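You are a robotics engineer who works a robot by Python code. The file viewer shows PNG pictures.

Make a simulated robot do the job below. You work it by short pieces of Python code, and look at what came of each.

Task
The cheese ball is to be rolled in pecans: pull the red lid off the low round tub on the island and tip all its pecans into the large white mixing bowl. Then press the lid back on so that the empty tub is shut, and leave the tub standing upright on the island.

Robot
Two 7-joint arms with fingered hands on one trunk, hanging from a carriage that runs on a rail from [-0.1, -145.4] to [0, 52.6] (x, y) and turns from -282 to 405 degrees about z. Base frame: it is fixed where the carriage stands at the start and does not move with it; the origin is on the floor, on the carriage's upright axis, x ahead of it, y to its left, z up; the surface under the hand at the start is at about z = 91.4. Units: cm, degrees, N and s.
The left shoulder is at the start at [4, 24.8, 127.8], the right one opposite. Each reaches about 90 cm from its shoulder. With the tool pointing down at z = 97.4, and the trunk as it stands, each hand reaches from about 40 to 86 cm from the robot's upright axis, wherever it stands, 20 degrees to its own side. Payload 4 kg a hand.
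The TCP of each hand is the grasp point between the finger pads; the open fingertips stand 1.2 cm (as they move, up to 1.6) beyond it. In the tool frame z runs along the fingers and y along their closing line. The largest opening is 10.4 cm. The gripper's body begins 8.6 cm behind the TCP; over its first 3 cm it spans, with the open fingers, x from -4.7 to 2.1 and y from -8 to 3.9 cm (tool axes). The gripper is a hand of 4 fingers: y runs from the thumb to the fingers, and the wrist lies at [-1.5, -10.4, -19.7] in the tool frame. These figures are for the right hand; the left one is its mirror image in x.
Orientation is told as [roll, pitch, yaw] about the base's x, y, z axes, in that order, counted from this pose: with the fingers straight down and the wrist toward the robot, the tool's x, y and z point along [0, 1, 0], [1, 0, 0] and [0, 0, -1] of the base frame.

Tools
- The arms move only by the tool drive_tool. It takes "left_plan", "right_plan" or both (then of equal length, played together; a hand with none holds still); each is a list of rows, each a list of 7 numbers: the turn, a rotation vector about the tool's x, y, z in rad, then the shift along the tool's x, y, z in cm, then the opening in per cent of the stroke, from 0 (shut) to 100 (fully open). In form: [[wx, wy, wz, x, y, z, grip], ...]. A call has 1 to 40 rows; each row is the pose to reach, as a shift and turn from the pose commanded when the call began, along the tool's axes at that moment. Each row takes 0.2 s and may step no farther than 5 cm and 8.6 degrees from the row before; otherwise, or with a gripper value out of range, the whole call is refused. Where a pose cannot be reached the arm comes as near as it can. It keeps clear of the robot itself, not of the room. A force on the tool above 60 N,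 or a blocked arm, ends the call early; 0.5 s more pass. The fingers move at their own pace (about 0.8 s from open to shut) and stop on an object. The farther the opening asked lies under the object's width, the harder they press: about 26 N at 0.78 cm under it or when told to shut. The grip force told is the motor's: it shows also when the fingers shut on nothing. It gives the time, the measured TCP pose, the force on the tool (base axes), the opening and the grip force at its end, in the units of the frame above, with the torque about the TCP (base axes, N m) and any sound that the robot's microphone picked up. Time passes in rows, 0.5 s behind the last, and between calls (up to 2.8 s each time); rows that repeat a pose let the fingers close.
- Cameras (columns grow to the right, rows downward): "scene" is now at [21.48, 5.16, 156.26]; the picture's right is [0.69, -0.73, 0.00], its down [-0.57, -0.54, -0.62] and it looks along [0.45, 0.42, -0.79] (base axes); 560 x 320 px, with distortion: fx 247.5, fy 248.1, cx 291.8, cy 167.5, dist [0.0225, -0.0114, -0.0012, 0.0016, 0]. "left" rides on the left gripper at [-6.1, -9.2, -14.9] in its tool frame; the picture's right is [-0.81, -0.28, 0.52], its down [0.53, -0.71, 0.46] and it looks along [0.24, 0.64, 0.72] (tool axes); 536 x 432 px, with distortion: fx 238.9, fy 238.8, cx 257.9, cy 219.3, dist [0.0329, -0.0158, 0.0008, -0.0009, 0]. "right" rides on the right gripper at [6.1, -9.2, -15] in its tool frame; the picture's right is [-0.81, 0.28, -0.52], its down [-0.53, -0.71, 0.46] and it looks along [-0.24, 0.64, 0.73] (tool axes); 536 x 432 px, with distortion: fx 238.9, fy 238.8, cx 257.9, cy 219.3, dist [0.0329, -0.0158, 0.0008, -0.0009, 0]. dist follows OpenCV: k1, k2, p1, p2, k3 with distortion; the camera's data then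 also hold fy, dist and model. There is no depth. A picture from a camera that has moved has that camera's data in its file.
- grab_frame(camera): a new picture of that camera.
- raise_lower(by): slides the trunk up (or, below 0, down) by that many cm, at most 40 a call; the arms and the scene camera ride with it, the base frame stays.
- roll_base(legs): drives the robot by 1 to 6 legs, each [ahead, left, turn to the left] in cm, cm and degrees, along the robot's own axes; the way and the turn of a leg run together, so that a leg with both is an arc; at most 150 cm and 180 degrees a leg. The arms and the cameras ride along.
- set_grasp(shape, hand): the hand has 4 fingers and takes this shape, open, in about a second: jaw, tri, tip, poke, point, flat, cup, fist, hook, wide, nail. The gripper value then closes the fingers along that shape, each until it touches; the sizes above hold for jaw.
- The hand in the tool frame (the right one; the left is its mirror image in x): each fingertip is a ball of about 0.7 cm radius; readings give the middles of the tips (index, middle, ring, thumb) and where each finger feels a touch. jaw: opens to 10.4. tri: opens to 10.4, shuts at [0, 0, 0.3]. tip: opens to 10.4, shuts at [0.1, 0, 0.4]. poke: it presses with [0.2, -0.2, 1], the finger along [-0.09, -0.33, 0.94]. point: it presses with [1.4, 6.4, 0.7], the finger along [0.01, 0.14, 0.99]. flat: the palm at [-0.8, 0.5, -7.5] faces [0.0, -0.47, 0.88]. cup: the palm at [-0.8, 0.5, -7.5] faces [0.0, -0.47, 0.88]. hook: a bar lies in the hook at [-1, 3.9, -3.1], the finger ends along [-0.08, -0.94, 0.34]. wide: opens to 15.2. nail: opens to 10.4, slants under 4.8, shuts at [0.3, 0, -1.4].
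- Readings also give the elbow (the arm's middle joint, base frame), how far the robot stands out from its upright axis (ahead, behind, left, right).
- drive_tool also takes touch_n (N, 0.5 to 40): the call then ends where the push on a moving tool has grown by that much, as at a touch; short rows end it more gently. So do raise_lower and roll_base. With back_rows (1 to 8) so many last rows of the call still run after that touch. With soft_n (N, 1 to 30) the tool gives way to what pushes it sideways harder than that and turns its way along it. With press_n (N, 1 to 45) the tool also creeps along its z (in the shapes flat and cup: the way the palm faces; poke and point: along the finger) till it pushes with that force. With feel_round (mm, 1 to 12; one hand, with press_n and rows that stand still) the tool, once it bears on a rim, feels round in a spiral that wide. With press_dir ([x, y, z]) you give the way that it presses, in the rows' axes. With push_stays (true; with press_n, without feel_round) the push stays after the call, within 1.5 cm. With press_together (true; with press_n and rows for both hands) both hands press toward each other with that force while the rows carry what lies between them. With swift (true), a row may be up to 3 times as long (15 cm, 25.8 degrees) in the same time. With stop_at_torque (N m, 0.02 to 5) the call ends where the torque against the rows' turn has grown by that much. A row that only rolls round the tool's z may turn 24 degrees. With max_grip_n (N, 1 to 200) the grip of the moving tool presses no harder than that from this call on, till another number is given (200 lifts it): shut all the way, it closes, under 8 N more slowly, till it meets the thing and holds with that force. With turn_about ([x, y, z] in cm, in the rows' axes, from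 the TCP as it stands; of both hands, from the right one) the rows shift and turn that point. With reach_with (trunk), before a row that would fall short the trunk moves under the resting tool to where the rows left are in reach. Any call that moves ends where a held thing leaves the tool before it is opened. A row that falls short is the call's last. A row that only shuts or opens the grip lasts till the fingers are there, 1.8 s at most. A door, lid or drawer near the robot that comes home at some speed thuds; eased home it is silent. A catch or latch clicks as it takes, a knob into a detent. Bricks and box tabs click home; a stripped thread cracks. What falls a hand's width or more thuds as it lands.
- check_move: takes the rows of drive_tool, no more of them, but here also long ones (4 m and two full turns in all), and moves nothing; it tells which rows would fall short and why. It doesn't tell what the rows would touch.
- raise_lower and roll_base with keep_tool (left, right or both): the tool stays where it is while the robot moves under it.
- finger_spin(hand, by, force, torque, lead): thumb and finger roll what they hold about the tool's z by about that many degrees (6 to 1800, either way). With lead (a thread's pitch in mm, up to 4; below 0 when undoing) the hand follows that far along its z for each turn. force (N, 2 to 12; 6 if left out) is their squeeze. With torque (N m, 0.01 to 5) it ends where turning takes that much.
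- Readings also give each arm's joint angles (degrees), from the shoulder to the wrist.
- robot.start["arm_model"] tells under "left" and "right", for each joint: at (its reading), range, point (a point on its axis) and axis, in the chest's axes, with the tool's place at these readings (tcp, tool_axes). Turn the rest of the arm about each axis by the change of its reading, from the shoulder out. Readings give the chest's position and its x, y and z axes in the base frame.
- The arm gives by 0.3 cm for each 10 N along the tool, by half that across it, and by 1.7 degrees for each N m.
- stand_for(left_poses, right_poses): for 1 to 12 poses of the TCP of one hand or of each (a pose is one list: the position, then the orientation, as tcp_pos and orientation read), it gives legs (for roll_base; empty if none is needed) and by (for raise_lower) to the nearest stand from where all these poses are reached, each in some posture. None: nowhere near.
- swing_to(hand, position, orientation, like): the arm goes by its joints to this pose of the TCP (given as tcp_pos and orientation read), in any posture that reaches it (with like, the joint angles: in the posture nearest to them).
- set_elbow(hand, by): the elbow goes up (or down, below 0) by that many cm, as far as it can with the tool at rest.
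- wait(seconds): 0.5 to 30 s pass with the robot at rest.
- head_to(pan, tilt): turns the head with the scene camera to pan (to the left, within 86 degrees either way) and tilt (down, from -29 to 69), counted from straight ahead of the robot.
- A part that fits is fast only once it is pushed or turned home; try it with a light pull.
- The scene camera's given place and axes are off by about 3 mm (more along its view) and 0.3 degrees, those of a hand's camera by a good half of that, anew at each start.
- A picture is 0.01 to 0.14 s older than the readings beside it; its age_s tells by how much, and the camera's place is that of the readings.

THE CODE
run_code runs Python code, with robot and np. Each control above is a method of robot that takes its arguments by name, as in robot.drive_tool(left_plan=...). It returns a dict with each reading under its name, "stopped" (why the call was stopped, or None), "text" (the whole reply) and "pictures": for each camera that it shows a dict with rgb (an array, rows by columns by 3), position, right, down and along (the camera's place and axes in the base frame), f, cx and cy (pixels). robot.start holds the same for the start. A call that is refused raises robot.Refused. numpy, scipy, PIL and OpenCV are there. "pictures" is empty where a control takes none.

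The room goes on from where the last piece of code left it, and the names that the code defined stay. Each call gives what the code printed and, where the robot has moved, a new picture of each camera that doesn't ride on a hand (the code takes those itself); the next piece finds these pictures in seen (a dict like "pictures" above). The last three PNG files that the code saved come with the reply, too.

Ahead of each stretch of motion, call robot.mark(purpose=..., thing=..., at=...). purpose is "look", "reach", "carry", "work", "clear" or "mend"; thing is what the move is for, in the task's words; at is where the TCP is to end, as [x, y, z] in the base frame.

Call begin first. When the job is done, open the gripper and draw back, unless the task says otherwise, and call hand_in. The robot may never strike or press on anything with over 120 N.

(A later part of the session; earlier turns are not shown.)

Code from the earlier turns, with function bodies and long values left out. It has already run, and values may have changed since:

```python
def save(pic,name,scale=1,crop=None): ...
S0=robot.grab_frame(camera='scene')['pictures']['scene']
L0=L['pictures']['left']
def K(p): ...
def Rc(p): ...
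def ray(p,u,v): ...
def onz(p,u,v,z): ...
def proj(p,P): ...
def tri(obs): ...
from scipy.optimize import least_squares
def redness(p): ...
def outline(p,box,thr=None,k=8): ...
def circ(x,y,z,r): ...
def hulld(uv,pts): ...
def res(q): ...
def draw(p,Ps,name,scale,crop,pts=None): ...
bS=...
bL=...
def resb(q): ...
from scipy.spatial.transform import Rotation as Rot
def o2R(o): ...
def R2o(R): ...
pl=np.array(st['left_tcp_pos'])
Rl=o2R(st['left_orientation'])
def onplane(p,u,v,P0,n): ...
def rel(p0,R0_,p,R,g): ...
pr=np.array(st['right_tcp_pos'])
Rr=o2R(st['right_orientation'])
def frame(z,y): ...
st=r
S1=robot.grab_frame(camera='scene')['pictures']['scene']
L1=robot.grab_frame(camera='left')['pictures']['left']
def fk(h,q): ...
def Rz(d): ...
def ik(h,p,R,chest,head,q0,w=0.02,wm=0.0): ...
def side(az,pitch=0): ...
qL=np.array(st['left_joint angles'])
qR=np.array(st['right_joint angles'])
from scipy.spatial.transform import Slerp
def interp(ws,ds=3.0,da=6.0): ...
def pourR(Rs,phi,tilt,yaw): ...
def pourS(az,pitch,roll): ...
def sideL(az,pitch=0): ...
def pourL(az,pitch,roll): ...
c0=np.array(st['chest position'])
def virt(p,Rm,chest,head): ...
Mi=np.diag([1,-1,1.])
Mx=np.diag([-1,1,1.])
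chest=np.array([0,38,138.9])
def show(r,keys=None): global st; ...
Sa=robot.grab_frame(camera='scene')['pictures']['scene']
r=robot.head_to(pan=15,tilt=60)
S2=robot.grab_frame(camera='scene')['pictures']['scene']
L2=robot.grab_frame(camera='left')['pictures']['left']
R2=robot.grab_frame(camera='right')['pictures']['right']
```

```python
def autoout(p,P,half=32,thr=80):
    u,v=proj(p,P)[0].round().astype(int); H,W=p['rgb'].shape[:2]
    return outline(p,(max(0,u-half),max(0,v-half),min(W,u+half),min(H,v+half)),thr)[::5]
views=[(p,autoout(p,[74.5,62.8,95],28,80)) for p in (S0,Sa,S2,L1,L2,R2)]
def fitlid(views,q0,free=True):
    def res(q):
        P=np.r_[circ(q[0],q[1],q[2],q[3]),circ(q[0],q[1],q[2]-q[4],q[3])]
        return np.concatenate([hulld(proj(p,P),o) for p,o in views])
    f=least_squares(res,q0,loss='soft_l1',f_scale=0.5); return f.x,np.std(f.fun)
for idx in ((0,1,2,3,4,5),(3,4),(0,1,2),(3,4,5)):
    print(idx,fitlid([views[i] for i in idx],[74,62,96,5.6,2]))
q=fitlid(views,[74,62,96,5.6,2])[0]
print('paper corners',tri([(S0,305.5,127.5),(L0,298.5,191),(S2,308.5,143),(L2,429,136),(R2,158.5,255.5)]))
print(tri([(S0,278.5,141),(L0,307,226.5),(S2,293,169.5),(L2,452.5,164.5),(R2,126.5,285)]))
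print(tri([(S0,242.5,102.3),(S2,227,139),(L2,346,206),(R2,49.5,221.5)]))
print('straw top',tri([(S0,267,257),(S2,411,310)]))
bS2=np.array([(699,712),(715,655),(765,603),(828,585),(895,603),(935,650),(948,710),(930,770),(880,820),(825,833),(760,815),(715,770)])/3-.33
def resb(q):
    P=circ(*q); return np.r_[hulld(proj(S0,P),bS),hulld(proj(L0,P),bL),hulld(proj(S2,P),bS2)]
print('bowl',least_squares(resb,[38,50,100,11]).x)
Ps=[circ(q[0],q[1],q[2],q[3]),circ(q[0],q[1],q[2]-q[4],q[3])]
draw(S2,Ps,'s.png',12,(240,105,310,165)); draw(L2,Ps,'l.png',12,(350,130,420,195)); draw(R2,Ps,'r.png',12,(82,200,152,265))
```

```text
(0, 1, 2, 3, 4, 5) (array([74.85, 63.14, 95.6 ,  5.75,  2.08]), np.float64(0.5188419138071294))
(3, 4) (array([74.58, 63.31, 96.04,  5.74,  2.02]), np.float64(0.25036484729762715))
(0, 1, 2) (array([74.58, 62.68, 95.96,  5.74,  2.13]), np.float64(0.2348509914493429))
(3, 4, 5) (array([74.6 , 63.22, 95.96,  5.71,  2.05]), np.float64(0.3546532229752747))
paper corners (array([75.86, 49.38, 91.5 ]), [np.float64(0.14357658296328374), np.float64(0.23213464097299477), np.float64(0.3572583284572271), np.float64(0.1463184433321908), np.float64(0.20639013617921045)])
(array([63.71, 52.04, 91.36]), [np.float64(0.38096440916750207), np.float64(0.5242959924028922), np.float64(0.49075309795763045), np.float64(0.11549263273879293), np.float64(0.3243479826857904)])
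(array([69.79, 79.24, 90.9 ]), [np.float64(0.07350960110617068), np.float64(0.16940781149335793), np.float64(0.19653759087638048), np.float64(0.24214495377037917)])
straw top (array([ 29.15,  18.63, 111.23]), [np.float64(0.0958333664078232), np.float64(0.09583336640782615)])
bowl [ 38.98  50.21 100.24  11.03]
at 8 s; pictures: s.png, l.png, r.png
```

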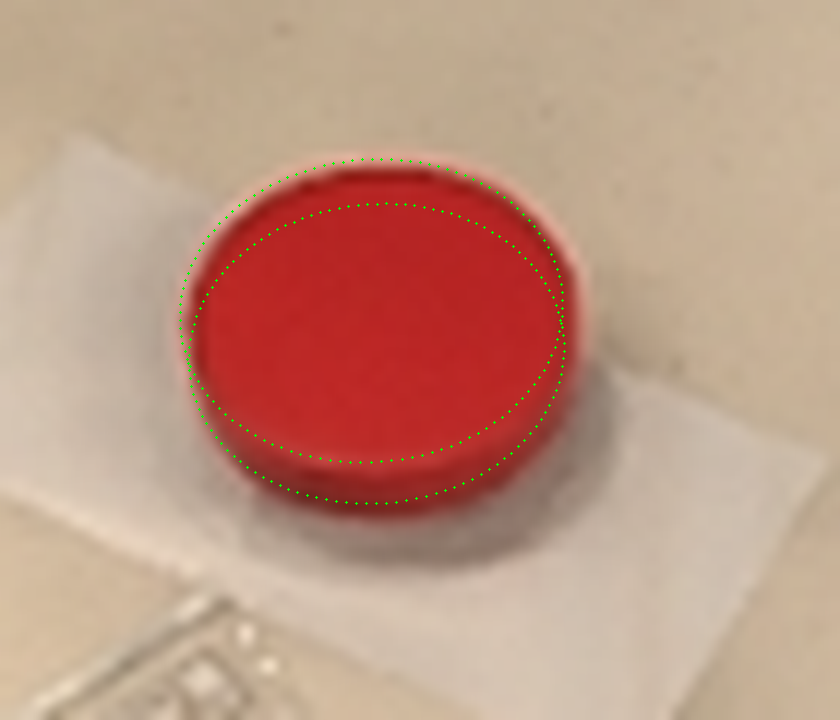

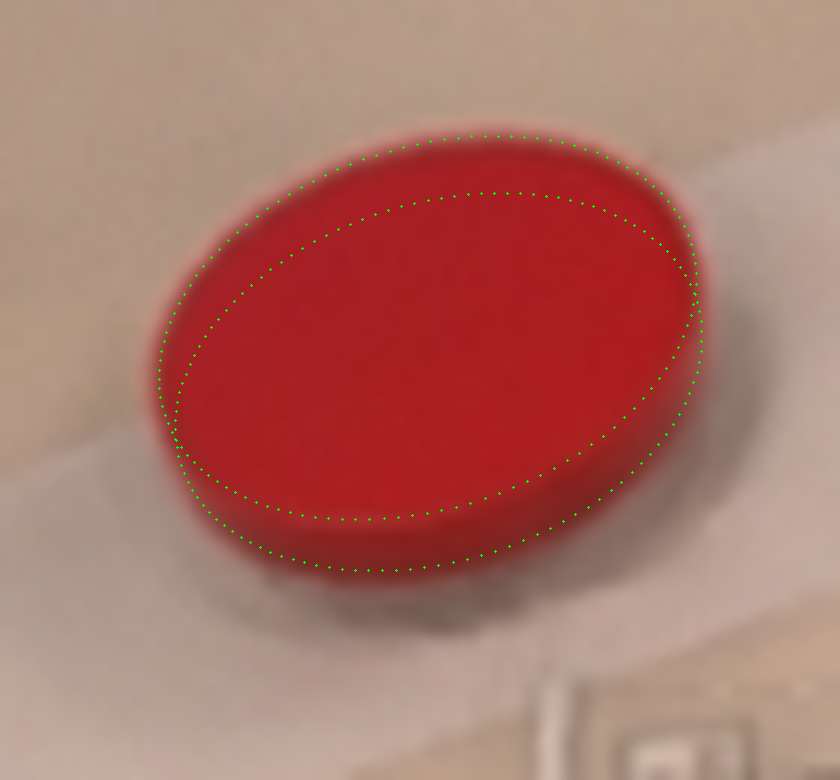

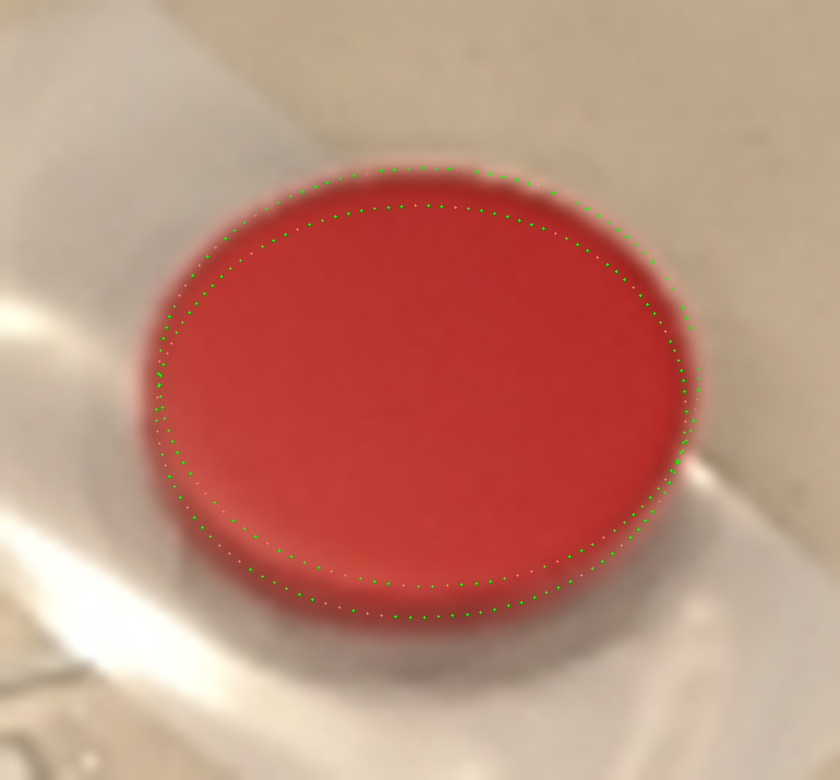

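```python
def cur(h):
    return np.array(st[h+'_tcp_pos'],float), o2R(st[h+'_orientation'])
c0=np.array(st['chest position']); h0=st['robot x, y, heading'][2]
pl,Rl=cur('left'); pr,Rr=cur('right'); qL=np.array(st['left_joint angles']); qR=np.array(st['right_joint angles'])
def virt(p,Rm,chest,head): return Rz(head-h0).T@(np.array(p,float)-chest)+c0, Rz(head-h0).T@Rm
def underL(A,elev,roll):
    # left hand palm up; j7 axis at azimuth A and elevation elev, pronated by roll
    e=np.array([np.cos(np.radians(A)),np.sin(np.radians(A)),0]); R_=frame([0,0,1],e); lat=np.cross([0,0,1.],e)
    a=R_@np.array([0,.6,.8])
    return Rot.from_rotvec(lat*np.radians(53.13-elev)).as_matrix()@Rot.from_rotvec(a*np.radians(roll)).as_matrix()@R_
B=np.array([39,50.3,100.2])
def pourway(A0,A1,C):
    ws=[]
    for el,ro,z,back,s in ((28,12,118,6,.3),(2,32,111,6,.6),(-12,65,108.5,5,.8),(-20,110,108,3,1),(-28,165,107.5,1,1)):
        Rm=underL(A0+(A1-A0)*s,el,ro); a=Rm[:,2]; hz=np.array([a[0],a[1],0]);hz/=np.linalg.norm(hz)
        c=np.array([B[0],B[1],z])-hz*back; ws.append((c-a*1.0,Rm))
    return ws
for y0,zc,head in ((52.5,138.7,15),(52.5,138.7,22)):
  chest=np.array([0,y0,zc])
  for A0,A1 in ((-50,-60),(-70,-70)):
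    C=np.array([50,57,130.]); Rs=underL(A0,53.13,0)
    ws=[(chest+Rz(head-h0)@(pl-c0),Rz(head-h0)@Rl),(C+[0,18,0],underL(A0,10,90)),(C-[0,0,7],Rs),(C,Rs)]+pourway(A0,A1,C)
    q=qL.copy(); print('----',y0,zc,head,A0,A1)
    for k in range(1,len(ws)):
        for p,Rm in interp(ws[k-1:k+1],8,15): q,e,pts=ik('left',p,Rm,chest,head,q,wm=0.1)
        print(q.round(),round(e,2),'elbow',pts[3].round(),'wrist',pts[5].round(),'cam',(p+Rm@[-6.1,-9.2,-15]).round(),'tilt',round(np.degrees(np.arccos(Rm[2,2]))))
    print(robot.check_move(left_plan=[rel(pl,Rl,*virt(p,Rm,chest,head),100) for p,Rm in ws[1:]])['text'].split('\n')[0])
  for yw in (0,15):
    ws=[([74.6,63.2,106],o2R([0,0,yw])),([74.6,63.2,95],o2R([0,0,yw])),([72,62,106],o2R([0,0,yw])),([50,57,133],o2R([0,0,yw])),([50,57,140],o2R([0,0,yw])),([58,42,140],o2R([0,0,yw]))]
    print('right',yw,robot.check_move(right_plan=[rel(pr,Rr,*virt(p,Rm,chest,head),100) for p,Rm in ws])['text'].split('\n')[0])
```

```text
---- 52.5 138.7 15 -50 -60
[ 19.  27. -13. 104. 112. -46.  25.] 0.0 elbow [  6.  94. 112.] wrist [ 39.  94. 125.] cam [ 39.  90. 133.] tilt 82
[ 10. -14. -23.  71. 146. -66.  44.] 0.0 elbow [  8.  71. 109.] wrist [ 42.  64. 103.] cam [ 49.  68. 108.] tilt 0
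[ 10. -13. -25.  83. 145. -55.  49.] 0.0 elbow [  8.  71. 108.] wrist [ 42.  64. 110.] cam [ 49.  68. 115.] tilt 0
[-15.   6. -27. 106. 128. -48.  49.] 0.0 elbow [ -9.  78. 107.] wrist [ 25.  70. 103.] cam [ 33.  72. 109.] tilt 27
[-10.  20. -30. 111. 103. -37.  59.] 0.0 elbow [ -8.  86. 108.] wrist [ 26.  75. 106.] cam [ 33.  75. 112.] tilt 58
[  1.  26. -35. 112.  82. -37.  54.] 0.0 elbow [ -3.  90. 109.] wrist [ 30.  76. 110.] cam [ 34.  72. 117.] tilt 85
[ 15.  28. -44. 114.  68. -41.  32.] 0.0 elbow [  3.  93. 111.] wrist [ 33.  74. 116.] cam [ 32.  66. 120.] tilt 118
[ 29.  29. -58. 119.  51. -45.   5.] 0.0 elbow [  9.  95. 113.] wrist [ 32.  69. 121.] cam [ 27.  61. 119.] tilt 153
every row is in reach
---- 52.5 138.7 15 -70 -70
[-66. 114.  65. 114. 164. -28.  17.] 17.18 elbow [  4. 109. 144.] wrist [ 36.  94. 140.] cam [ 45.  93. 133.] tilt 82
[-66. 147.  33. 125.  91.  76. 172.] 22.4 elbow [ 19. 100. 148.] wrist [ 30.  79. 122.] cam [ 53.  68. 108.] tilt 0
[-66. 147.  38. 125.  95.  76. 172.] 18.7 elbow [ 19. 100. 148.] wrist [ 31.  77. 124.] cam [ 53.  68. 115.] tilt 0
[-66. 147.  24. 126.  79.  65. 166.] 14.56 elbow [ 19. 100. 147.] wrist [ 28.  82. 119.] cam [ 39.  73. 109.] tilt 27
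[-66. 147.  24. 123.  78.  45. 148.] 11.55 elbow [ 19. 100. 147.] wrist [ 29.  83. 118.] cam [ 39.  76. 112.] tilt 58
[-66. 147.  28. 121.  79.  31. 117.] 9.91 elbow [ 19. 100. 148.] wrist [ 31.  82. 120.] cam [ 39.  73. 117.] tilt 85
[-66. 147.  36. 121.  82.  21.  72.] 8.63 elbow [ 19. 100. 148.] wrist [ 33.  79. 123.] cam [ 35.  67. 120.] tilt 118
[-66. 147.  43. 126.  99.  10.   4.] 8.07 elbow [ 19. 100. 148.] wrist [ 32.  75. 126.] cam [ 29.  63. 119.] tilt 153
every row is in reach
right 0 every row is in reach
right 15 every row is in reach
---- 52.5 138.7 22 -50 -60
[-66. 123.  64. 119. 164.  -3.  23.] 14.77 elbow [  2. 108. 146.] wrist [ 32.  90. 139.] cam [ 39.  90. 133.] tilt 82
[-66. 147.  37. 124.  96.  70. 172.] 24.23 elbow [ 13. 102. 148.] wrist [ 28.  81. 124.] cam [ 49.  68. 108.] tilt 0
[-66. 147.  43. 123.  99.  69. 172.] 20.51 elbow [ 13. 102. 148.] wrist [ 30.  80. 126.] cam [ 49.  68. 115.] tilt 0
[-66. 147.  27. 133.  91.  61. 153.] 16.76 elbow [ 13. 102. 148.] wrist [ 21.  82. 120.] cam [ 33.  72. 109.] tilt 27
[-66. 147.  27. 130.  94.  41. 133.] 13.43 elbow [ 13. 102. 148.] wrist [ 23.  83. 120.] cam [ 33.  75. 112.] tilt 58
[-66. 147.  32. 127.  98.  27. 100.] 11.79 elbow [ 13. 102. 148.] wrist [ 26.  82. 122.] cam [ 34.  72. 117.] tilt 85
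[-66. 147.  39. 126. 105.  18.  52.] 11.03 elbow [ 13. 102. 148.] wrist [ 28.  80. 125.] cam [ 32.  66. 120.] tilt 118
[-66. 147.  46. 130. 135.  11. -29.] 11.23 elbow [ 13. 102. 148.] wrist [ 27.  76. 128.] cam [ 27.  61. 119.] tilt 153
every row is in reach
---- 52.5 138.7 22 -70 -70
[-66. 125.  66. 111. 164. -26.  20.] 19.07 elbow [  3. 108. 146.] wrist [ 35.  93. 142.] cam [ 45.  93. 133.] tilt 82
[-66. 147.  37. 127.  92.  69. 172.] 25.71 elbow [ 13. 102. 148.] wrist [ 26.  80. 124.] cam [ 53.  68. 108.] tilt 0
[-66. 147.  43. 128.  96.  68. 172.] 22.27 elbow [ 13. 102. 148.] wrist [ 28.  78. 126.] cam [ 53.  68. 115.] tilt 0
[-66. 147.  29. 126.  75.  59. 172.] 16.84 elbow [ 13. 102. 148.] wrist [ 25.  83. 120.] cam [ 39.  73. 109.] tilt 27
[-66. 147.  29. 123.  72.  39. 154.] 14.1 elbow [ 13. 102. 148.] wrist [ 26.  84. 120.] cam [ 39.  76. 112.] tilt 58
[-66. 147.  34. 122.  71.  26. 125.] 12.98 elbow [ 13. 102. 148.] wrist [ 29.  83. 122.] cam [ 39.  73. 117.] tilt 85
[-66. 147.  40. 123.  72.  17.  82.] 12.16 elbow [ 13. 102. 148.] wrist [ 30.  81. 125.] cam [ 35.  67. 120.] tilt 118
[-66. 147.  47. 127.  77.   8.  25.] 11.75 elbow [ 13. 102. 148.] wrist [ 29.  77. 128.] cam [ 29.  63. 119.] tilt 153
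every row is in reach
right 0 every row is in reach
right 15 every row is in reach
at 8 s; pictures: scene
```

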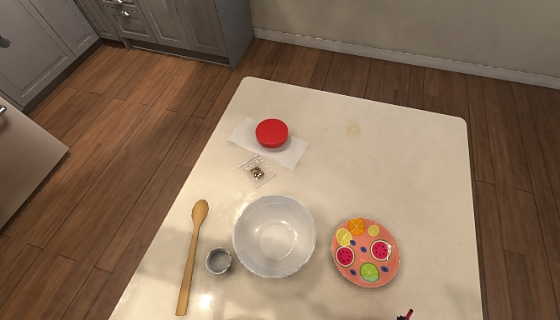

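```python
def underR(A,elev,roll):
    # right hand palm up; roll>0 is supination
    return underL(A,elev,roll)
def pourwayR(A0,A1,rolls,els):
    ws=[]
    for el,ro,z,back,s in zip(els,rolls,(124,114,109.5,108,107.5),(4,6,5,3,1),(.3,.6,.8,1,1)):
        Rm=underR(A0+(A1-A0)*s,el,ro); a=Rm[:,2]; hz=np.array([a[0],a[1],0]);hz/=np.linalg.norm(hz)
        c=np.array([B[0],B[1],z])-hz*back; ws.append((c-a*1.0,Rm))
    return ws
zc=155; chest=np.array([c0[0],c0[1],zc]); head=h0
for A0,A1,rolls,els in ((60,60,(0,0,0,0,0),(25,-5,-32,-65,-95)),(75,85,(0,0,0,0,0),(25,-5,-32,-65,-95)),(60,60,(0,10,30,80,150),(25,-5,-28,-45,-40)),(70,80,(0,10,30,80,150),(25,-5,-28,-45,-40)),(45,45,(0,0,0,0,0),(25,-5,-32,-65,-95))):
    C=np.array([48,48,142.]); Rs=underR(A0,53.13,0)
    ws=[(pr+chest-c0,Rr),([56,38,155],side(35)),(C,Rs)]+pourwayR(A0,A1,rolls,els)
    q=qR.copy(); print('----',A0,A1,rolls)
    for k in range(1,len(ws)):
        for p,Rm in interp(ws[k-1:k+1],8,12): q,e,pts=ik('right',p,Rm,chest,head,q,wm=0.1)
        print(q.round(),round(e,2),'elbow',pts[3].round(),'wrist',pts[5].round(),'cam',(p+Rm@[6.1,-9.2,-15]).round(),'tilt',round(np.degrees(np.arccos(Rm[2,2]))))
    print(robot.check_move(right_plan=[rel(pr,Rr,*virt(p,Rm,chest,head),100) for p,Rm in ws[1:]+ws[-2:1:-1]])['text'].split('\n')[0])
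```

```text
---- 60 60 (0, 0, 0, 0, 0)
[ 118.   24. -117.  125. -164.   94.   26.] 0.0 elbow [ 32.   3. 168.] wrist [ 34.  35. 154.] cam [ 38.  37. 161.] tilt 90
code16:18: RuntimeWarning: invalid value encountered in arccos
  print(q.round(),round(e,2),'elbow',pts[3].round(),'wrist',pts[5].round(),'cam',(p+Rm@[6.1,-9.2,-15]).round(),'tilt',round(np.degrees(np.arccos(Rm[2,2]))))
Traceback (most recent call last):
  File "code16", line 18, in <module>
    print(q.round(),round(e,2),'elbow',pts[3].round(),'wrist',pts[5].round(),'cam',(p+Rm@[6.1,-9.2,-15]).round(),'tilt',round(np.degrees(np.arccos(Rm[2,2]))))
                                                                                                                        ~~~~~^^^^^^^^^^^^^^^^^^^^^^^^^^^^^^^^
ValueError: cannot convert float NaN to integer
at 8 s; pictures: none, as the robot has not moved
```

```python
def tilt(Rm): return round(float(np.degrees(np.arccos(np.clip(Rm[2,2],-1,1)))))
def jpath(h,q0,q1,chest,head,n):
    out=[]
    for s in np.linspace(0,1,n+1)[1:]:
        p,Rm,_=fk(h,q0+(q1-q0)*s); out.append((Rz(head)@p+chest,Rz(head)@Rm))
    return out
for A0,A1,rolls,els in ((60,60,(0,0,0,0,0),(25,-5,-32,-65,-95)),(75,85,(0,0,0,0,0),(25,-5,-32,-65,-95)),(60,60,(0,10,30,80,150),(25,-5,-28,-45,-40)),(75,80,(0,10,30,80,150),(25,-5,-28,-45,-40))):
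    C=np.array([48,48,142.]); Rs=underR(A0,53.13,0)
    q,e,pts=ik('right',C,Rs,chest,head,np.array([25,15,-30,100,-45,55,-130.])); print('----',A0,A1,rolls); print(q.round(),e,pts[3].round())
    jp=jpath('right',qR,q,chest,head,8); print([p.round().tolist() for p,_ in jp])
    ws=[(C,Rs)]+pourwayR(A0,A1,rolls,els)
    for k in range(1,len(ws)):
        for p,Rm in interp(ws[k-1:k+1],8,12): q,e,pts=ik('right',p,Rm,chest,head,q,wm=0.1)
        print(q.round(),round(e,2),'elbow',pts[3].round(),'wrist',pts[5].round(),'cam',(p+Rm@[6.1,-9.2,-15]).round(),'tilt',tilt(Rm))
    print(robot.check_move(right_plan=[rel(pr,Rr,*virt(p,Rm,chest,head),100) for p,Rm in jp+ws[1:]+ws[-2::-1]])['text'].split('\n')[0])
```

```text
---- 60 60 (0, 0, 0, 0, 0)
[   7.  -13.  -27.   80.  -30.   57. -142.] 0.0005348001264786707 [ 11.  22. 124.]
[[49.0, 49.0, 163.0], [45.0, 54.0, 157.0], [40.0, 57.0, 154.0], [38.0, 59.0, 154.0], [38.0, 59.0, 154.0], [40.0, 57.0, 154.0], [44.0, 53.0, 150.0], [48.0, 48.0, 142.0]]
[ -15.    4.  -32.   89.  -38.   48. -144.] 0.0 elbow [ -1.  13. 123.] wrist [ 26.  31. 111.] cam [ 34.  30. 114.] tilt 28
[ -15.   21.  -39.   99.  -54.   21. -123.] 0.0 elbow [ -1.   4. 124.] wrist [ 23.  26. 112.] cam [ 32.  26. 113.] tilt 58
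[  31.   39.  -92.  109.  -19.  -24. -121.] 0.0 elbow [ 18.  -4. 131.] wrist [ 24.  28. 118.] cam [ 33.  28. 117.] tilt 85
[  58.   24. -106.  109.   34.  -55. -138.] 0.0 elbow [ 30.   3. 138.] wrist [ 30.  37. 127.] cam [ 38.  36. 124.] tilt 118
[  66.    4. -104.   88.   68.  -79. -150.] 0.0 elbow [ 34.  15. 141.] wrist [ 36.  48. 131.] cam [ 43.  46. 126.] tilt 148
every row is in reach
---- 75 85 (0, 0, 0, 0, 0)
[  13.   -8.  -31.   77.  -28.   63. -130.] 0.000534178526045238 [ 14.  20. 124.]
[[50.0, 48.0, 164.0], [46.0, 53.0, 157.0], [42.0, 56.0, 154.0], [39.0, 57.0, 153.0], [39.0, 57.0, 153.0], [41.0, 56.0, 152.0], [45.0, 52.0, 149.0], [48.0, 48.0, 142.0]]
[  -2.   12.  -37.   83.  -37.   57. -130.] 0.0 elbow [  6.   9. 123.] wrist [ 33.  28. 111.] cam [ 41.  30. 114.] tilt 28
[   2.   27.  -45.   90.  -55.   40. -111.] 0.0 elbow [  8.   1. 125.] wrist [ 33.  22. 112.] cam [ 41.  25. 113.] tilt 58
[ 18.  36. -64.  99. -99.  30. -58.] 0.0 elbow [ 14.  -3. 129.] wrist [ 34.  24. 118.] cam [ 42.  28. 117.] tilt 85
[  33.   27.  -73.  103. -133.   65.  -17.] 0.0 elbow [ 22.   2. 130.] wrist [ 36.  34. 127.] cam [ 44.  37. 124.] tilt 118
[  56.    7.  -93.   88. -123.   88.   -0.] 0.0 elbow [ 31.  13. 137.] wrist [ 37.  47. 131.] cam [ 45.  48. 126.] tilt 148
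every row is in reach
---- 60 60 (0, 10, 30, 80, 150)
[   7.  -13.  -27.   80.  -30.   57. -142.] 0.0005348001264786707 [ 11.  22. 124.]
[[49.0, 49.0, 163.0], [45.0, 54.0, 157.0], [40.0, 57.0, 154.0], [38.0, 59.0, 154.0], [38.0, 59.0, 154.0], [40.0, 57.0, 154.0], [44.0, 53.0, 150.0], [48.0, 48.0, 142.0]]
[ -15.    4.  -32.   89.  -38.   48. -144.] 0.0 elbow [ -1.  13. 123.] wrist [ 26.  31. 111.] cam [ 34.  30. 114.] tilt 28
[ -15.   22.  -42.  101.  -49.   18. -117.] 0.0 elbow [ -1.   3. 125.] wrist [ 22.  27. 112.] cam [ 31.  27. 112.] tilt 59
[  15.   35.  -79.  109.  -18.  -22. -104.] 0.0 elbow [ 12.  -2. 128.] wrist [ 22.  30. 118.] cam [ 30.  29. 114.] tilt 85
[ 15.  22. -71. 110.   9. -50. -83.] 0.0 elbow [ 13.   5. 125.] wrist [ 25.  38. 125.] cam [ 26.  35. 116.] tilt 119
[  4.  11. -51. 106.  17. -49. -39.] 0.0 elbow [  8.  10. 123.] wrist [ 30.  38. 125.] cam [ 25.  41. 118.] tilt 156
right hand would fall short: row 12, 13, 14, 15 (row 12: joint 3, 7 at its end (1 is at the shoulder); short by 1.7 cm and 180.0 degrees; another posture of the arm reaches the last pose; with reach_with the robot looks for a place from which the rows are in reach)
---- 75 80 (0, 10, 30, 80, 150)
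[  13.   -8.  -31.   77.  -28.   63. -130.] 0.000534178526045238 [ 14.  20. 124.]
[[50.0, 48.0, 164.0], [46.0, 53.0, 157.0], [42.0, 56.0, 154.0], [39.0, 57.0, 153.0], [39.0, 57.0, 153.0], [41.0, 56.0, 152.0], [45.0, 52.0, 149.0], [48.0, 48.0, 142.0]]
[  -3.   12.  -37.   84.  -37.   56. -131.] 0.0 elbow [  5.   9. 123.] wrist [ 32.  28. 111.] cam [ 40.  30. 114.] tilt 28
[  -0.   29.  -48.   94.  -52.   34. -104.] 0.0 elbow [  6.  -0. 126.] wrist [ 30.  23. 112.] cam [ 39.  25. 112.] tilt 59
[  15.   37.  -67.  105. -108.   21.  -20.] 0.0 elbow [ 13.  -4. 129.] wrist [ 29.  25. 118.] cam [ 37.  27. 114.] tilt 85
[   5.   20.  -53.  109. -143.   56.   50.] 0.0 elbow [  9.   5. 124.] wrist [ 30.  34. 125.] cam [ 32.  31. 116.] tilt 119
[   9.   13.  -48.  101. -136.   55.  113.] 0.0 elbow [ 12.   9. 124.] wrist [ 35.  35. 125.] cam [ 29.  36. 118.] tilt 156
right hand would fall short: row 12 (row 12: joint 3, 7 at its end (1 is at the shoulder); short by 1.9 cm and 210.0 degrees; another posture of the arm reaches the last pose; with reach_with the robot looks for a place from which the rows are in reach)
at 8 s; pictures: scene
```

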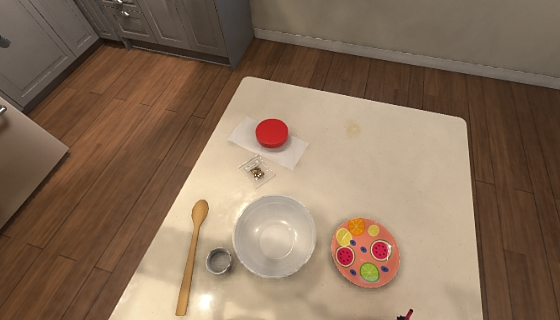

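```python
from scipy.interpolate import CubicSpline, PchipInterpolator
from scipy.spatial.transform import RotationSpline
def smooth(ws,vs=4.3,va=7.5,n=None,ramp=2.5):
    P=np.array([w[0] for w in ws],float); Rs_=Rot.from_matrix([w[1] for w in ws])
    seg=[max(np.linalg.norm(P[i+1]-P[i])/vs,np.degrees((Rs_[i+1]*Rs_[i].inv()).magnitude())/va,1e-3) for i in range(len(ws)-1)]
    t=np.r_[0,np.cumsum(seg)]
    if len(ws)>2: fp=PchipInterpolator(t,P); fr=RotationSpline(t,Rs_)
    else: fp=lambda s:P[0]+np.outer(s/t[-1],P[1]-P[0]); fr=Slerp(t,Rs_)
    s=np.linspace(0,t[-1],600); pp=fp(s); rr=fr(s)
    d=np.maximum(np.linalg.norm(np.diff(pp,axis=0),axis=1)/vs,np.degrees((rr[1:]*rr[:-1].inv()).magnitude())/va); u=np.r_[0,np.cumsum(d)]
    if n is None: n=int(np.ceil(u[-1]+min(ramp,np.sqrt(u[-1]*ramp))))
    k=np.arange(n)+0.5; v=np.minimum(1,np.minimum(k,n-k)/ramp); uu=np.cumsum(v)/v.sum()*u[-1]
    ss=np.clip(np.interp(uu,u,s),0,t[-1])
    return list(zip(fp(ss),fr(ss).as_matrix()))
def plan(h,path,g0,g1=None,base=None):
    p0,Ra=base if base is not None else cur(h); n=len(path)
    gs=np.linspace(g0,g0 if g1 is None else g1,n+1)[1:]
    return [[float(x) for x in rel(p0,Ra,p,Rm,g)] for (p,Rm),g in zip(path,gs)]
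def pics():
    return [robot.grab_frame(camera=c)['pictures'][c] for c in ('scene','left','right')]
Rg=o2R([0,0,-10]); lid=np.array([74.6,63.2,96.0])
pg=lid-Rg[:,0]*0.55
path=smooth([cur('left'),(pg+[-8,6,18],o2R([0,0,-8])),(pg+[0,0,4.0],Rg)])
rows=plan('left',path,100,82); print(len(rows),robot.check_move(left_plan=rows+plan('left',[(pg+[0,0,-1.2],Rg)],82))['text'])
robot.mark(purpose='reach',thing='red lid of the tub',at=list(pg+[0,0,-1]))
show(robot.drive_tool(left_plan=rows))
S3,L3,R3=pics(); save(S3,'s.png',8,(200,60,340,180)); save(L3,'l.png',2); save(R3,'r.png',5,(30,140,200,300))
```

```text
18 left hand would fall short: row 15, 16, 17, 18, 19 (row 15: joint 1, 2 at its end (1 is at the shoulder); short by 4.4 cm and 0.0 degrees; another posture of the arm reaches the last pose; with reach_with the robot looks for a place from which the rows are in reach)
left fingertips at the last pose, as now bent (base frame): [[82.5, 60.6, 96.4], [82.9, 62.3, 96.2], [83.3, 63.9, 96.6], [66.4, 64.1, 96.4]]
stopped: None
time_s: 11.0
left_tcp_pos: [69.18, 66.67, 110.07]
left_orientation: [-0.1, -0.1, -8.6]
left_wrist_force: [0.5, -0.1, -0.2]
left_wrist_torque: [-0.01, -0.06, 0.02]
left_width: 13.11
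left_gripper_force: 0.0
left_fingertips: [[-0.63, 7.19, -0.51], [1.09, 7.18, -0.34], [2.78, 7.25, -0.77], [0.06, -7.33, -0.52]]
left_joint angles: [-66.9, 146.2, 35.9, 78.2, 97.0, -23.6, 36.2]
left_elbow: [30.29, 80.11, 147.22]
left hand out of reach, approached as far as the arm can: row 14 (row 14: joint 1, 2 at its end (1 is at the shoulder); short by 0.3 cm and 0.0 degrees)
right_tcp_pos: [51.5, 42.25, 156.34]
right_orientation: [0.1, 0.2, 0.6]
right_wrist_force: [-1.0, -0.2, 0.0]
right_wrist_torque: [-0.03, -0.03, -0.03]
right_width: 15.22
right_gripper_force: 0.1
right_fingertips: [[0.55, 8.24, -1.4], [-1.12, 8.28, -1.35], [-2.78, 8.37, -1.66], [-0.03, -8.34, -1.54]]
right_joint angles: [124.0, 8.1, -72.9, 69.9, -98.7, 104.6, -119.7]
right_elbow: [30.84, 12.45, 157.52]
left joints allow a turn about the tool's z of: [0.0, 0.0]
robot x, y, heading: [0.2, 38.72, 0.4]
chest position: [0.09, 38.45, 138.57]
head pan, tilt: [15.1, 59.9]
at 11 s; pictures: scene, s.png, l.png, r.png
```

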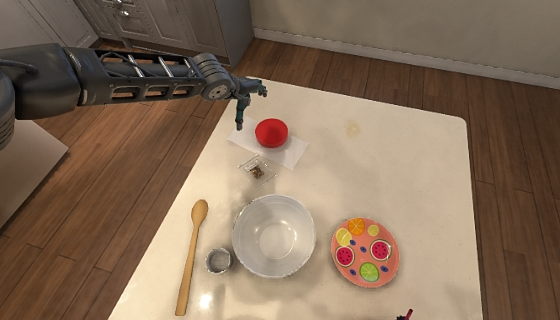

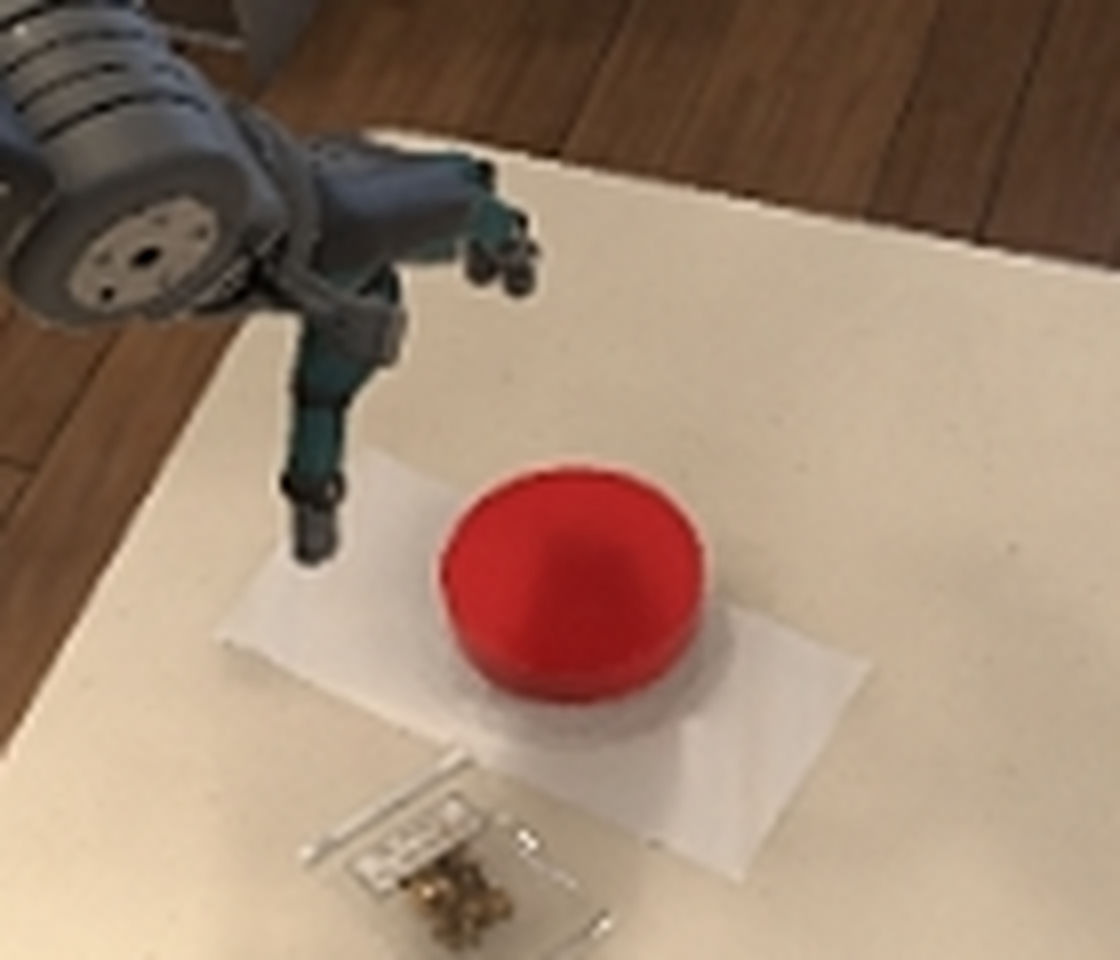

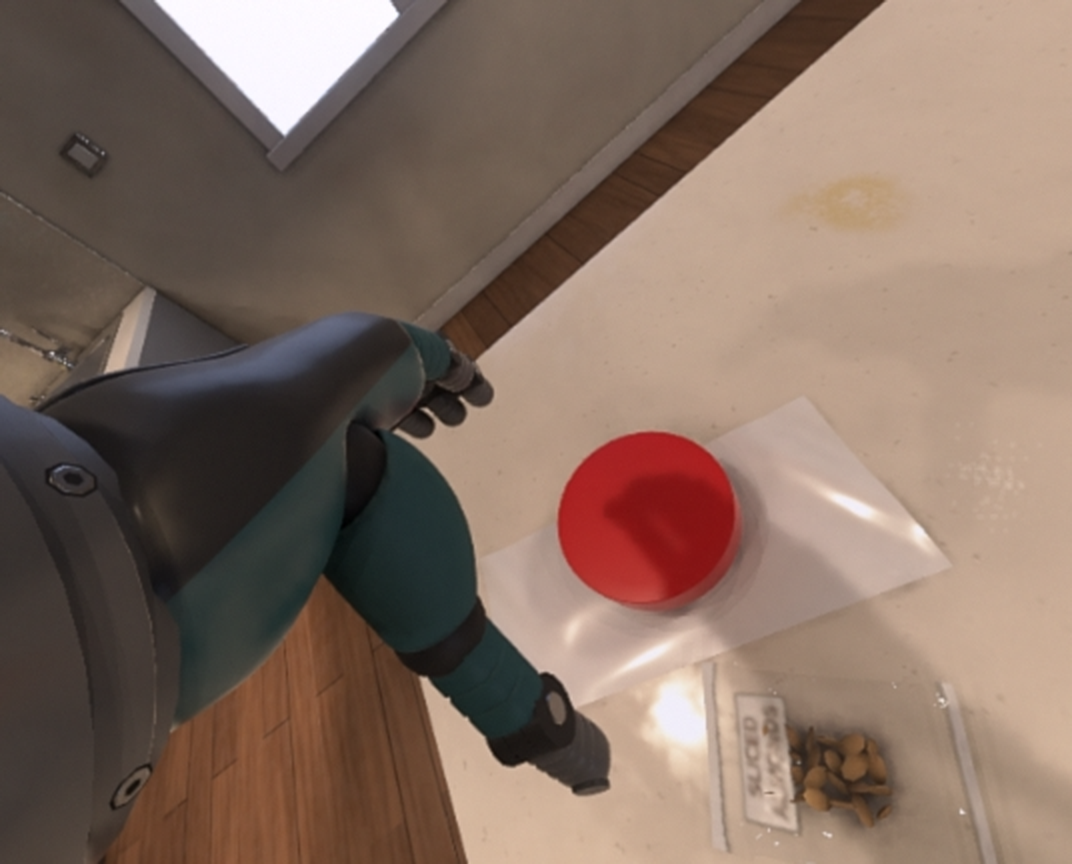

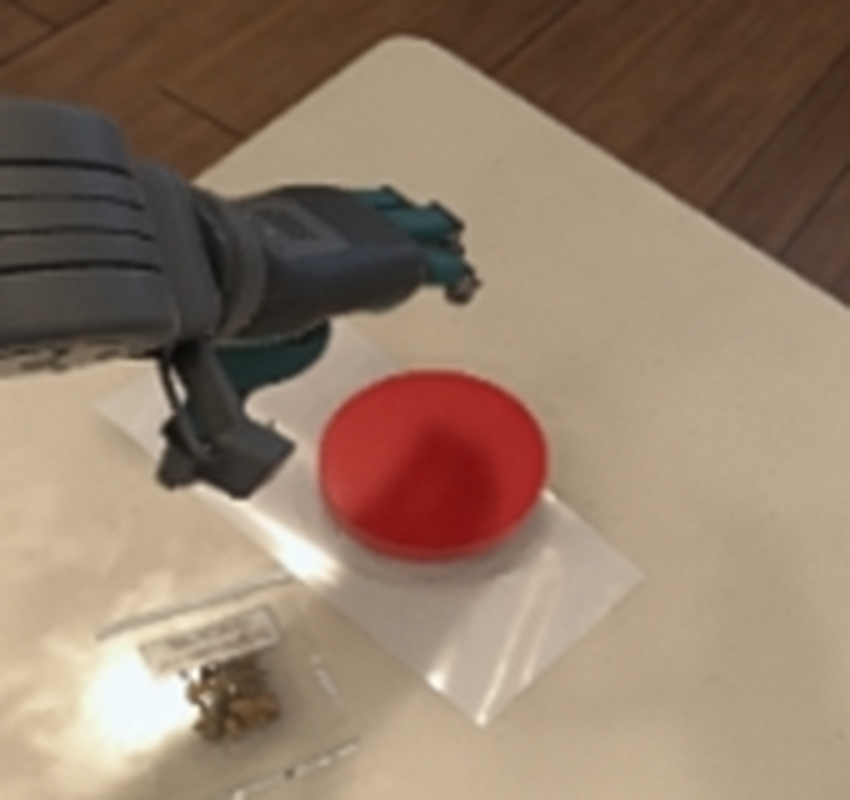

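```python
oL3=outline(L3,(270,205,385,315),70)[::6]
print(fitlid([(L3,oL3),views[3],views[4]],[74.6,63.2,96,5.7,2]))
print(fitlid([(L3,oL3),views[3],views[4],views[5],views[2]],[74.6,63.2,96,5.7,2]))
c0=np.array(st['chest position']); qL=np.array(st['left_joint angles']); pl,Rl=cur('left')
print('fk check',Rz(h0)@fk('left',qL)[0]+c0,pl)
Rg=o2R([0,0,-10]); pre=pg+[0,0,5]
def dev(h,qa,qb):
    ps=np.array([Rz(h0)@fk(h,qa+(qb-qa)*s)[0]+c0 for s in np.linspace(0,1,13)])
    a,b=ps[0],ps[-1]; d=(b-a)/np.linalg.norm(b-a); t=np.clip((ps-a)@d,0,np.linalg.norm(b-a))
    return np.linalg.norm(ps-a-np.outer(t,d),axis=1).max(),ps
for like in ([55,15,-25,45,35,-55,-15],[75,25,-70,50,70,-45,-15]):
    qT,e,pts=ik('left',pre,Rg,c0,h0,np.array(like,float)); print(qT.round(),e,pts[3].round(),dev('left',qL,qT)[0])
    def cost(x):
        qv=np.r_[x[0],88,x[1:]]
        ps=np.r_[dev('left',qL,qv)[1],dev('left',qv,qT)[1]]
        return np.r_[np.diff(ps,axis=0).ravel(),0.02*(qv-(qL+qT)/2),np.maximum(0,np.linspace(112,100,26)-ps[:,2])]
    m=(qL+qT)/2; f=least_squares(cost,np.r_[m[0],m[2:]]); qv=np.r_[f.x[0],88,f.x[1:]]
    d1,p1=dev('left',qL,qv); d2,p2=dev('left',qv,qT); print('via',qv.round(),round(d1),round(d2)); print(np.r_[p1[::3],p2[::3]].round().tolist())
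```

```text
(array([74.5 , 63.31, 96.01,  5.81,  1.79]), np.float64(0.32646596554416507))
(array([74.56, 63.28, 95.89,  5.82,  1.8 ]), np.float64(0.587986043581151))
fk check [ 69.32  66.36 110.01] [ 69.18  66.67 110.07]
[ 49.  15. -25.  53.  28. -59.  -0.] 0.0004521606898172253 [ 30.  71. 120.] 59.95022266184857
via [-20.  88. -13. 121. 150.  22.  72.] 6 5
[[69.0, 66.0, 110.0], [65.0, 74.0, 112.0], [61.0, 78.0, 114.0], [57.0, 78.0, 115.0], [54.0, 74.0, 114.0], [54.0, 74.0, 114.0], [59.0, 76.0, 115.0], [65.0, 74.0, 109.0], [71.0, 69.0, 102.0], [75.0, 63.0, 101.0]]
[ 65.  29. -72.  53.  59. -46.  17.] 0.0009477509444226197 [ 31.  76. 127.] 58.377854795878534
via [-14.  88. -14. 128. 157.  37.  -6.] 7 5
[[69.0, 66.0, 110.0], [65.0, 73.0, 114.0], [61.0, 76.0, 117.0], [57.0, 76.0, 118.0], [54.0, 72.0, 117.0], [54.0, 72.0, 117.0], [59.0, 73.0, 115.0], [64.0, 68.0, 108.0], [69.0, 62.0, 101.0], [75.0, 63.0, 101.0]]
at 11 s; pictures: none, as the robot has not moved
```

```python
lid=np.array([74.5,63.3,96.0]); pg=lid-Rg[:,0]*0.55; pre=pg+[0,0,8]
qT,e,pts=ik('left',pre,Rg,c0,h0,np.array([55,20,-40,55,40,-55,0.]))
qv=np.array([-15,80,-5,120,110,-15,25.])
d1,p1=dev('left',qL,qv); d2,p2=dev('left',qv,qT); print(qT.round(),round(d1),round(d2)); print(np.r_[p1[::2],p2[::2]].round().tolist())
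pv,Rv,_=fk('left',qv); pv=Rz(h0)@pv+c0; Rv=Rz(h0)@Rv
assert max(d1,d2)<17 and min(p1[:,2].min(),p2[:,2].min())>101.5
robot.mark(purpose='mend',thing='left arm posture, to reach the red lid',at=[float(x) for x in pre])
r=robot.swing_to(hand='left',position=pv.tolist(),orientation=R2o(Rv).tolist(),like=qv.tolist()); print(r['stopped'],r['left_joint angles'],r['left_tcp_pos']); st=r
qn=np.array(r['left_joint angles']); d2,p2=dev('left',qn,qT); print(d2,p2[:,2].min())
if d2<18 and p2[:,2].min()>101.5:
    show(robot.swing_to(hand='left',position=pre.tolist(),orientation=[0,0,-10],like=qT.tolist()))
S4,L4,R4=pics(); save(L4,'l.png',2)
```

```text
[ 53.  22. -39.  57.  39. -59.   7.] 16 10
[[69.0, 66.0, 110.0], [66.0, 75.0, 112.0], [62.0, 80.0, 113.0], [57.0, 81.0, 112.0], [53.0, 78.0, 112.0], [51.0, 72.0, 112.0], [49.0, 64.0, 115.0], [49.0, 64.0, 115.0], [54.0, 69.0, 112.0], [58.0, 72.0, 108.0], [62.0, 72.0, 105.0], [67.0, 70.0, 102.0], [71.0, 66.0, 102.0], [74.0, 63.0, 104.0]]
None [-14.0, 79.3, -5.0, 119.9, 109.1, -16.4, 25.9] [48.71, 64.11, 114.85]
9.37143384991815 101.75674019349549
stopped: None
time_s: 17.0
left_tcp_pos: [74.39, 62.77, 103.95]
left_orientation: [-0.1, 0.4, -10.2]
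left_wrist_force: [0.9, -0.7, 0.3]
left_wrist_torque: [0.02, 0.02, -0.01]
left_width: 13.14
left_gripper_force: 0.1
left_fingertips: [[-0.63, 7.19, -0.51], [1.09, 7.18, -0.34], [2.78, 7.25, -0.77], [0.06, -7.33, -0.52]]
left_joint angles: [53.7, 21.4, -38.0, 56.5, 38.5, -60.0, 6.3]
left_elbow: [30.22, 73.81, 122.01]
right_tcp_pos: [51.53, 42.24, 156.33]
right_orientation: [0.1, 0.1, 0.6]
right_wrist_force: [-0.2, 0.4, 0.5]
right_wrist_torque: [0.03, -0.03, -0.03]
right_width: 15.22
right_gripper_force: 0.1
right_fingertips: [[0.55, 8.24, -1.4], [-1.12, 8.28, -1.35], [-2.78, 8.37, -1.66], [-0.03, -8.34, -1.54]]
right_joint angles: [124.3, 7.8, -72.9, 69.2, -98.7, 104.7, -120.1]
right_elbow: [30.97, 12.45, 157.44]
robot x, y, heading: [0.2, 38.72, 0.4]
chest position: [0.04, 38.48, 138.28]
head pan, tilt: [15.1, 59.9]
at 17 s; pictures: scene, l.png
```

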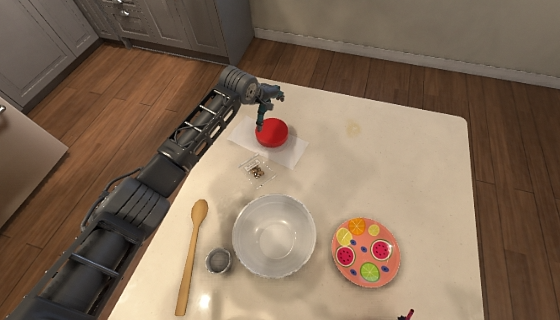

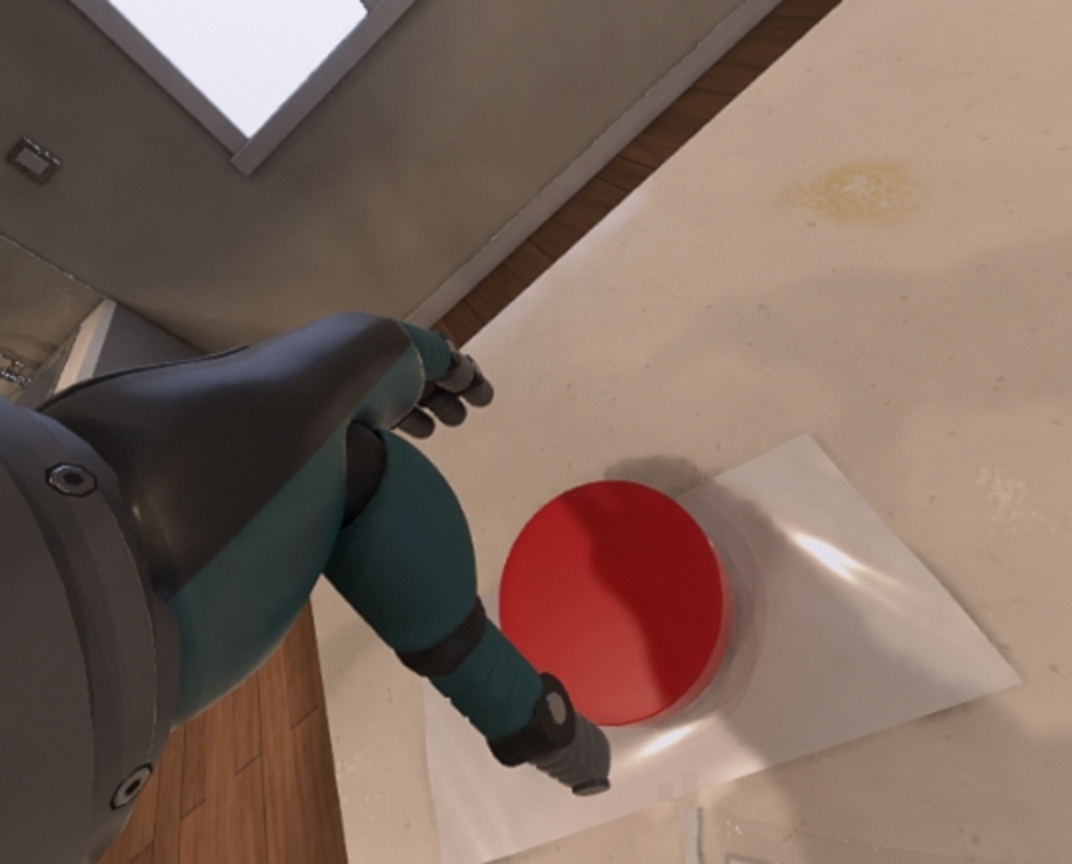

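```python
oL4=outline(L4,(240,230,380,370),60)[::6]
oL4=oL4[~((oL4[:,0]<294)&(oL4[:,1]>312))]
print(fitlid([(L3,oL3),(L4,oL4),views[3],views[4]],[74.6,63.2,96,5.7,2]))
print(fitlid([(L3,oL3),(L4,oL4)],[74.6,63.2,96,5.7,2]))
p1=np.array(robot.start['left_tcp_pos']);R1_=o2R(robot.start['left_orientation'])
X,e=tri([(S1,50+550/8-.44,555/8-.44),(L1,560/2-.25,706/2-.25)]); print('thumb distal joint dot (wide)',R1_.T@(X-p1),e)
X,e=tri([(S0,50+633/8-.44,580/8-.44),(L0,566/2-.25,657/2-.25)]); print('thumb distal joint dot (jaw)',R1_.T@(X-p1),e)
for nm,S_,(u,v) in (('idx dip wide',S1,(1177,315)),('idx pip wide',S1,(1099,237)),('idx dip jaw',S0,(1105,435)),('idx pip jaw',S0,(1038,345))):
    P=onplane(S_,50+u/8-.44,v/8-.44,p1+R1_[:,0]*-1.3,R1_[:,0]); print(nm,R1_.T@(P-p1))
for nm,S_,t in (('wide',S1,[-0.57, 8.23, -1.51]),('jaw',S0,[-0.58, 5.8, 0.23])): print(nm,(proj(S_,p1+R1_@t)-[50,0]+.44)*8)
q=fitlid([(L3,oL3),(L4,oL4),views[3],views[4]],[74.6,63.2,96,5.7,2])[0]
draw(L4,[circ(q[0],q[1],q[2],q[3]),circ(q[0],q[1],q[2]-q[4],q[3]),circ(q[0],q[1],91.5,5.3)],'l.png',6,(230,220,400,410))
```

```text
(array([74.39, 63.3 , 96.19,  5.8 ,  1.86]), np.float64(0.4191094697456788))
(array([74.31, 63.28, 96.37,  5.76,  1.83]), np.float64(0.4344109995349436))
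thumb distal joint dot (wide) [-0.57 -6.31 -2.5 ] [np.float64(0.03013906206840804), np.float64(0.030139062068392165)]
thumb distal joint dot (jaw) [-0.76 -5.11 -1.54] [np.float64(0.026052956379007453), np.float64(0.02605295637900156)]
idx dip wide [-1.3   8.36 -2.7 ]
idx pip wide [-1.3   7.07 -4.82]
idx dip jaw [-1.3   5.69 -0.82]
idx pip jaw [-1.3   4.86 -3.2 ]
wide [[1170.1   357.67]]
jaw [[1106.87  465.21]]
at 17 s; pictures: l.png
```

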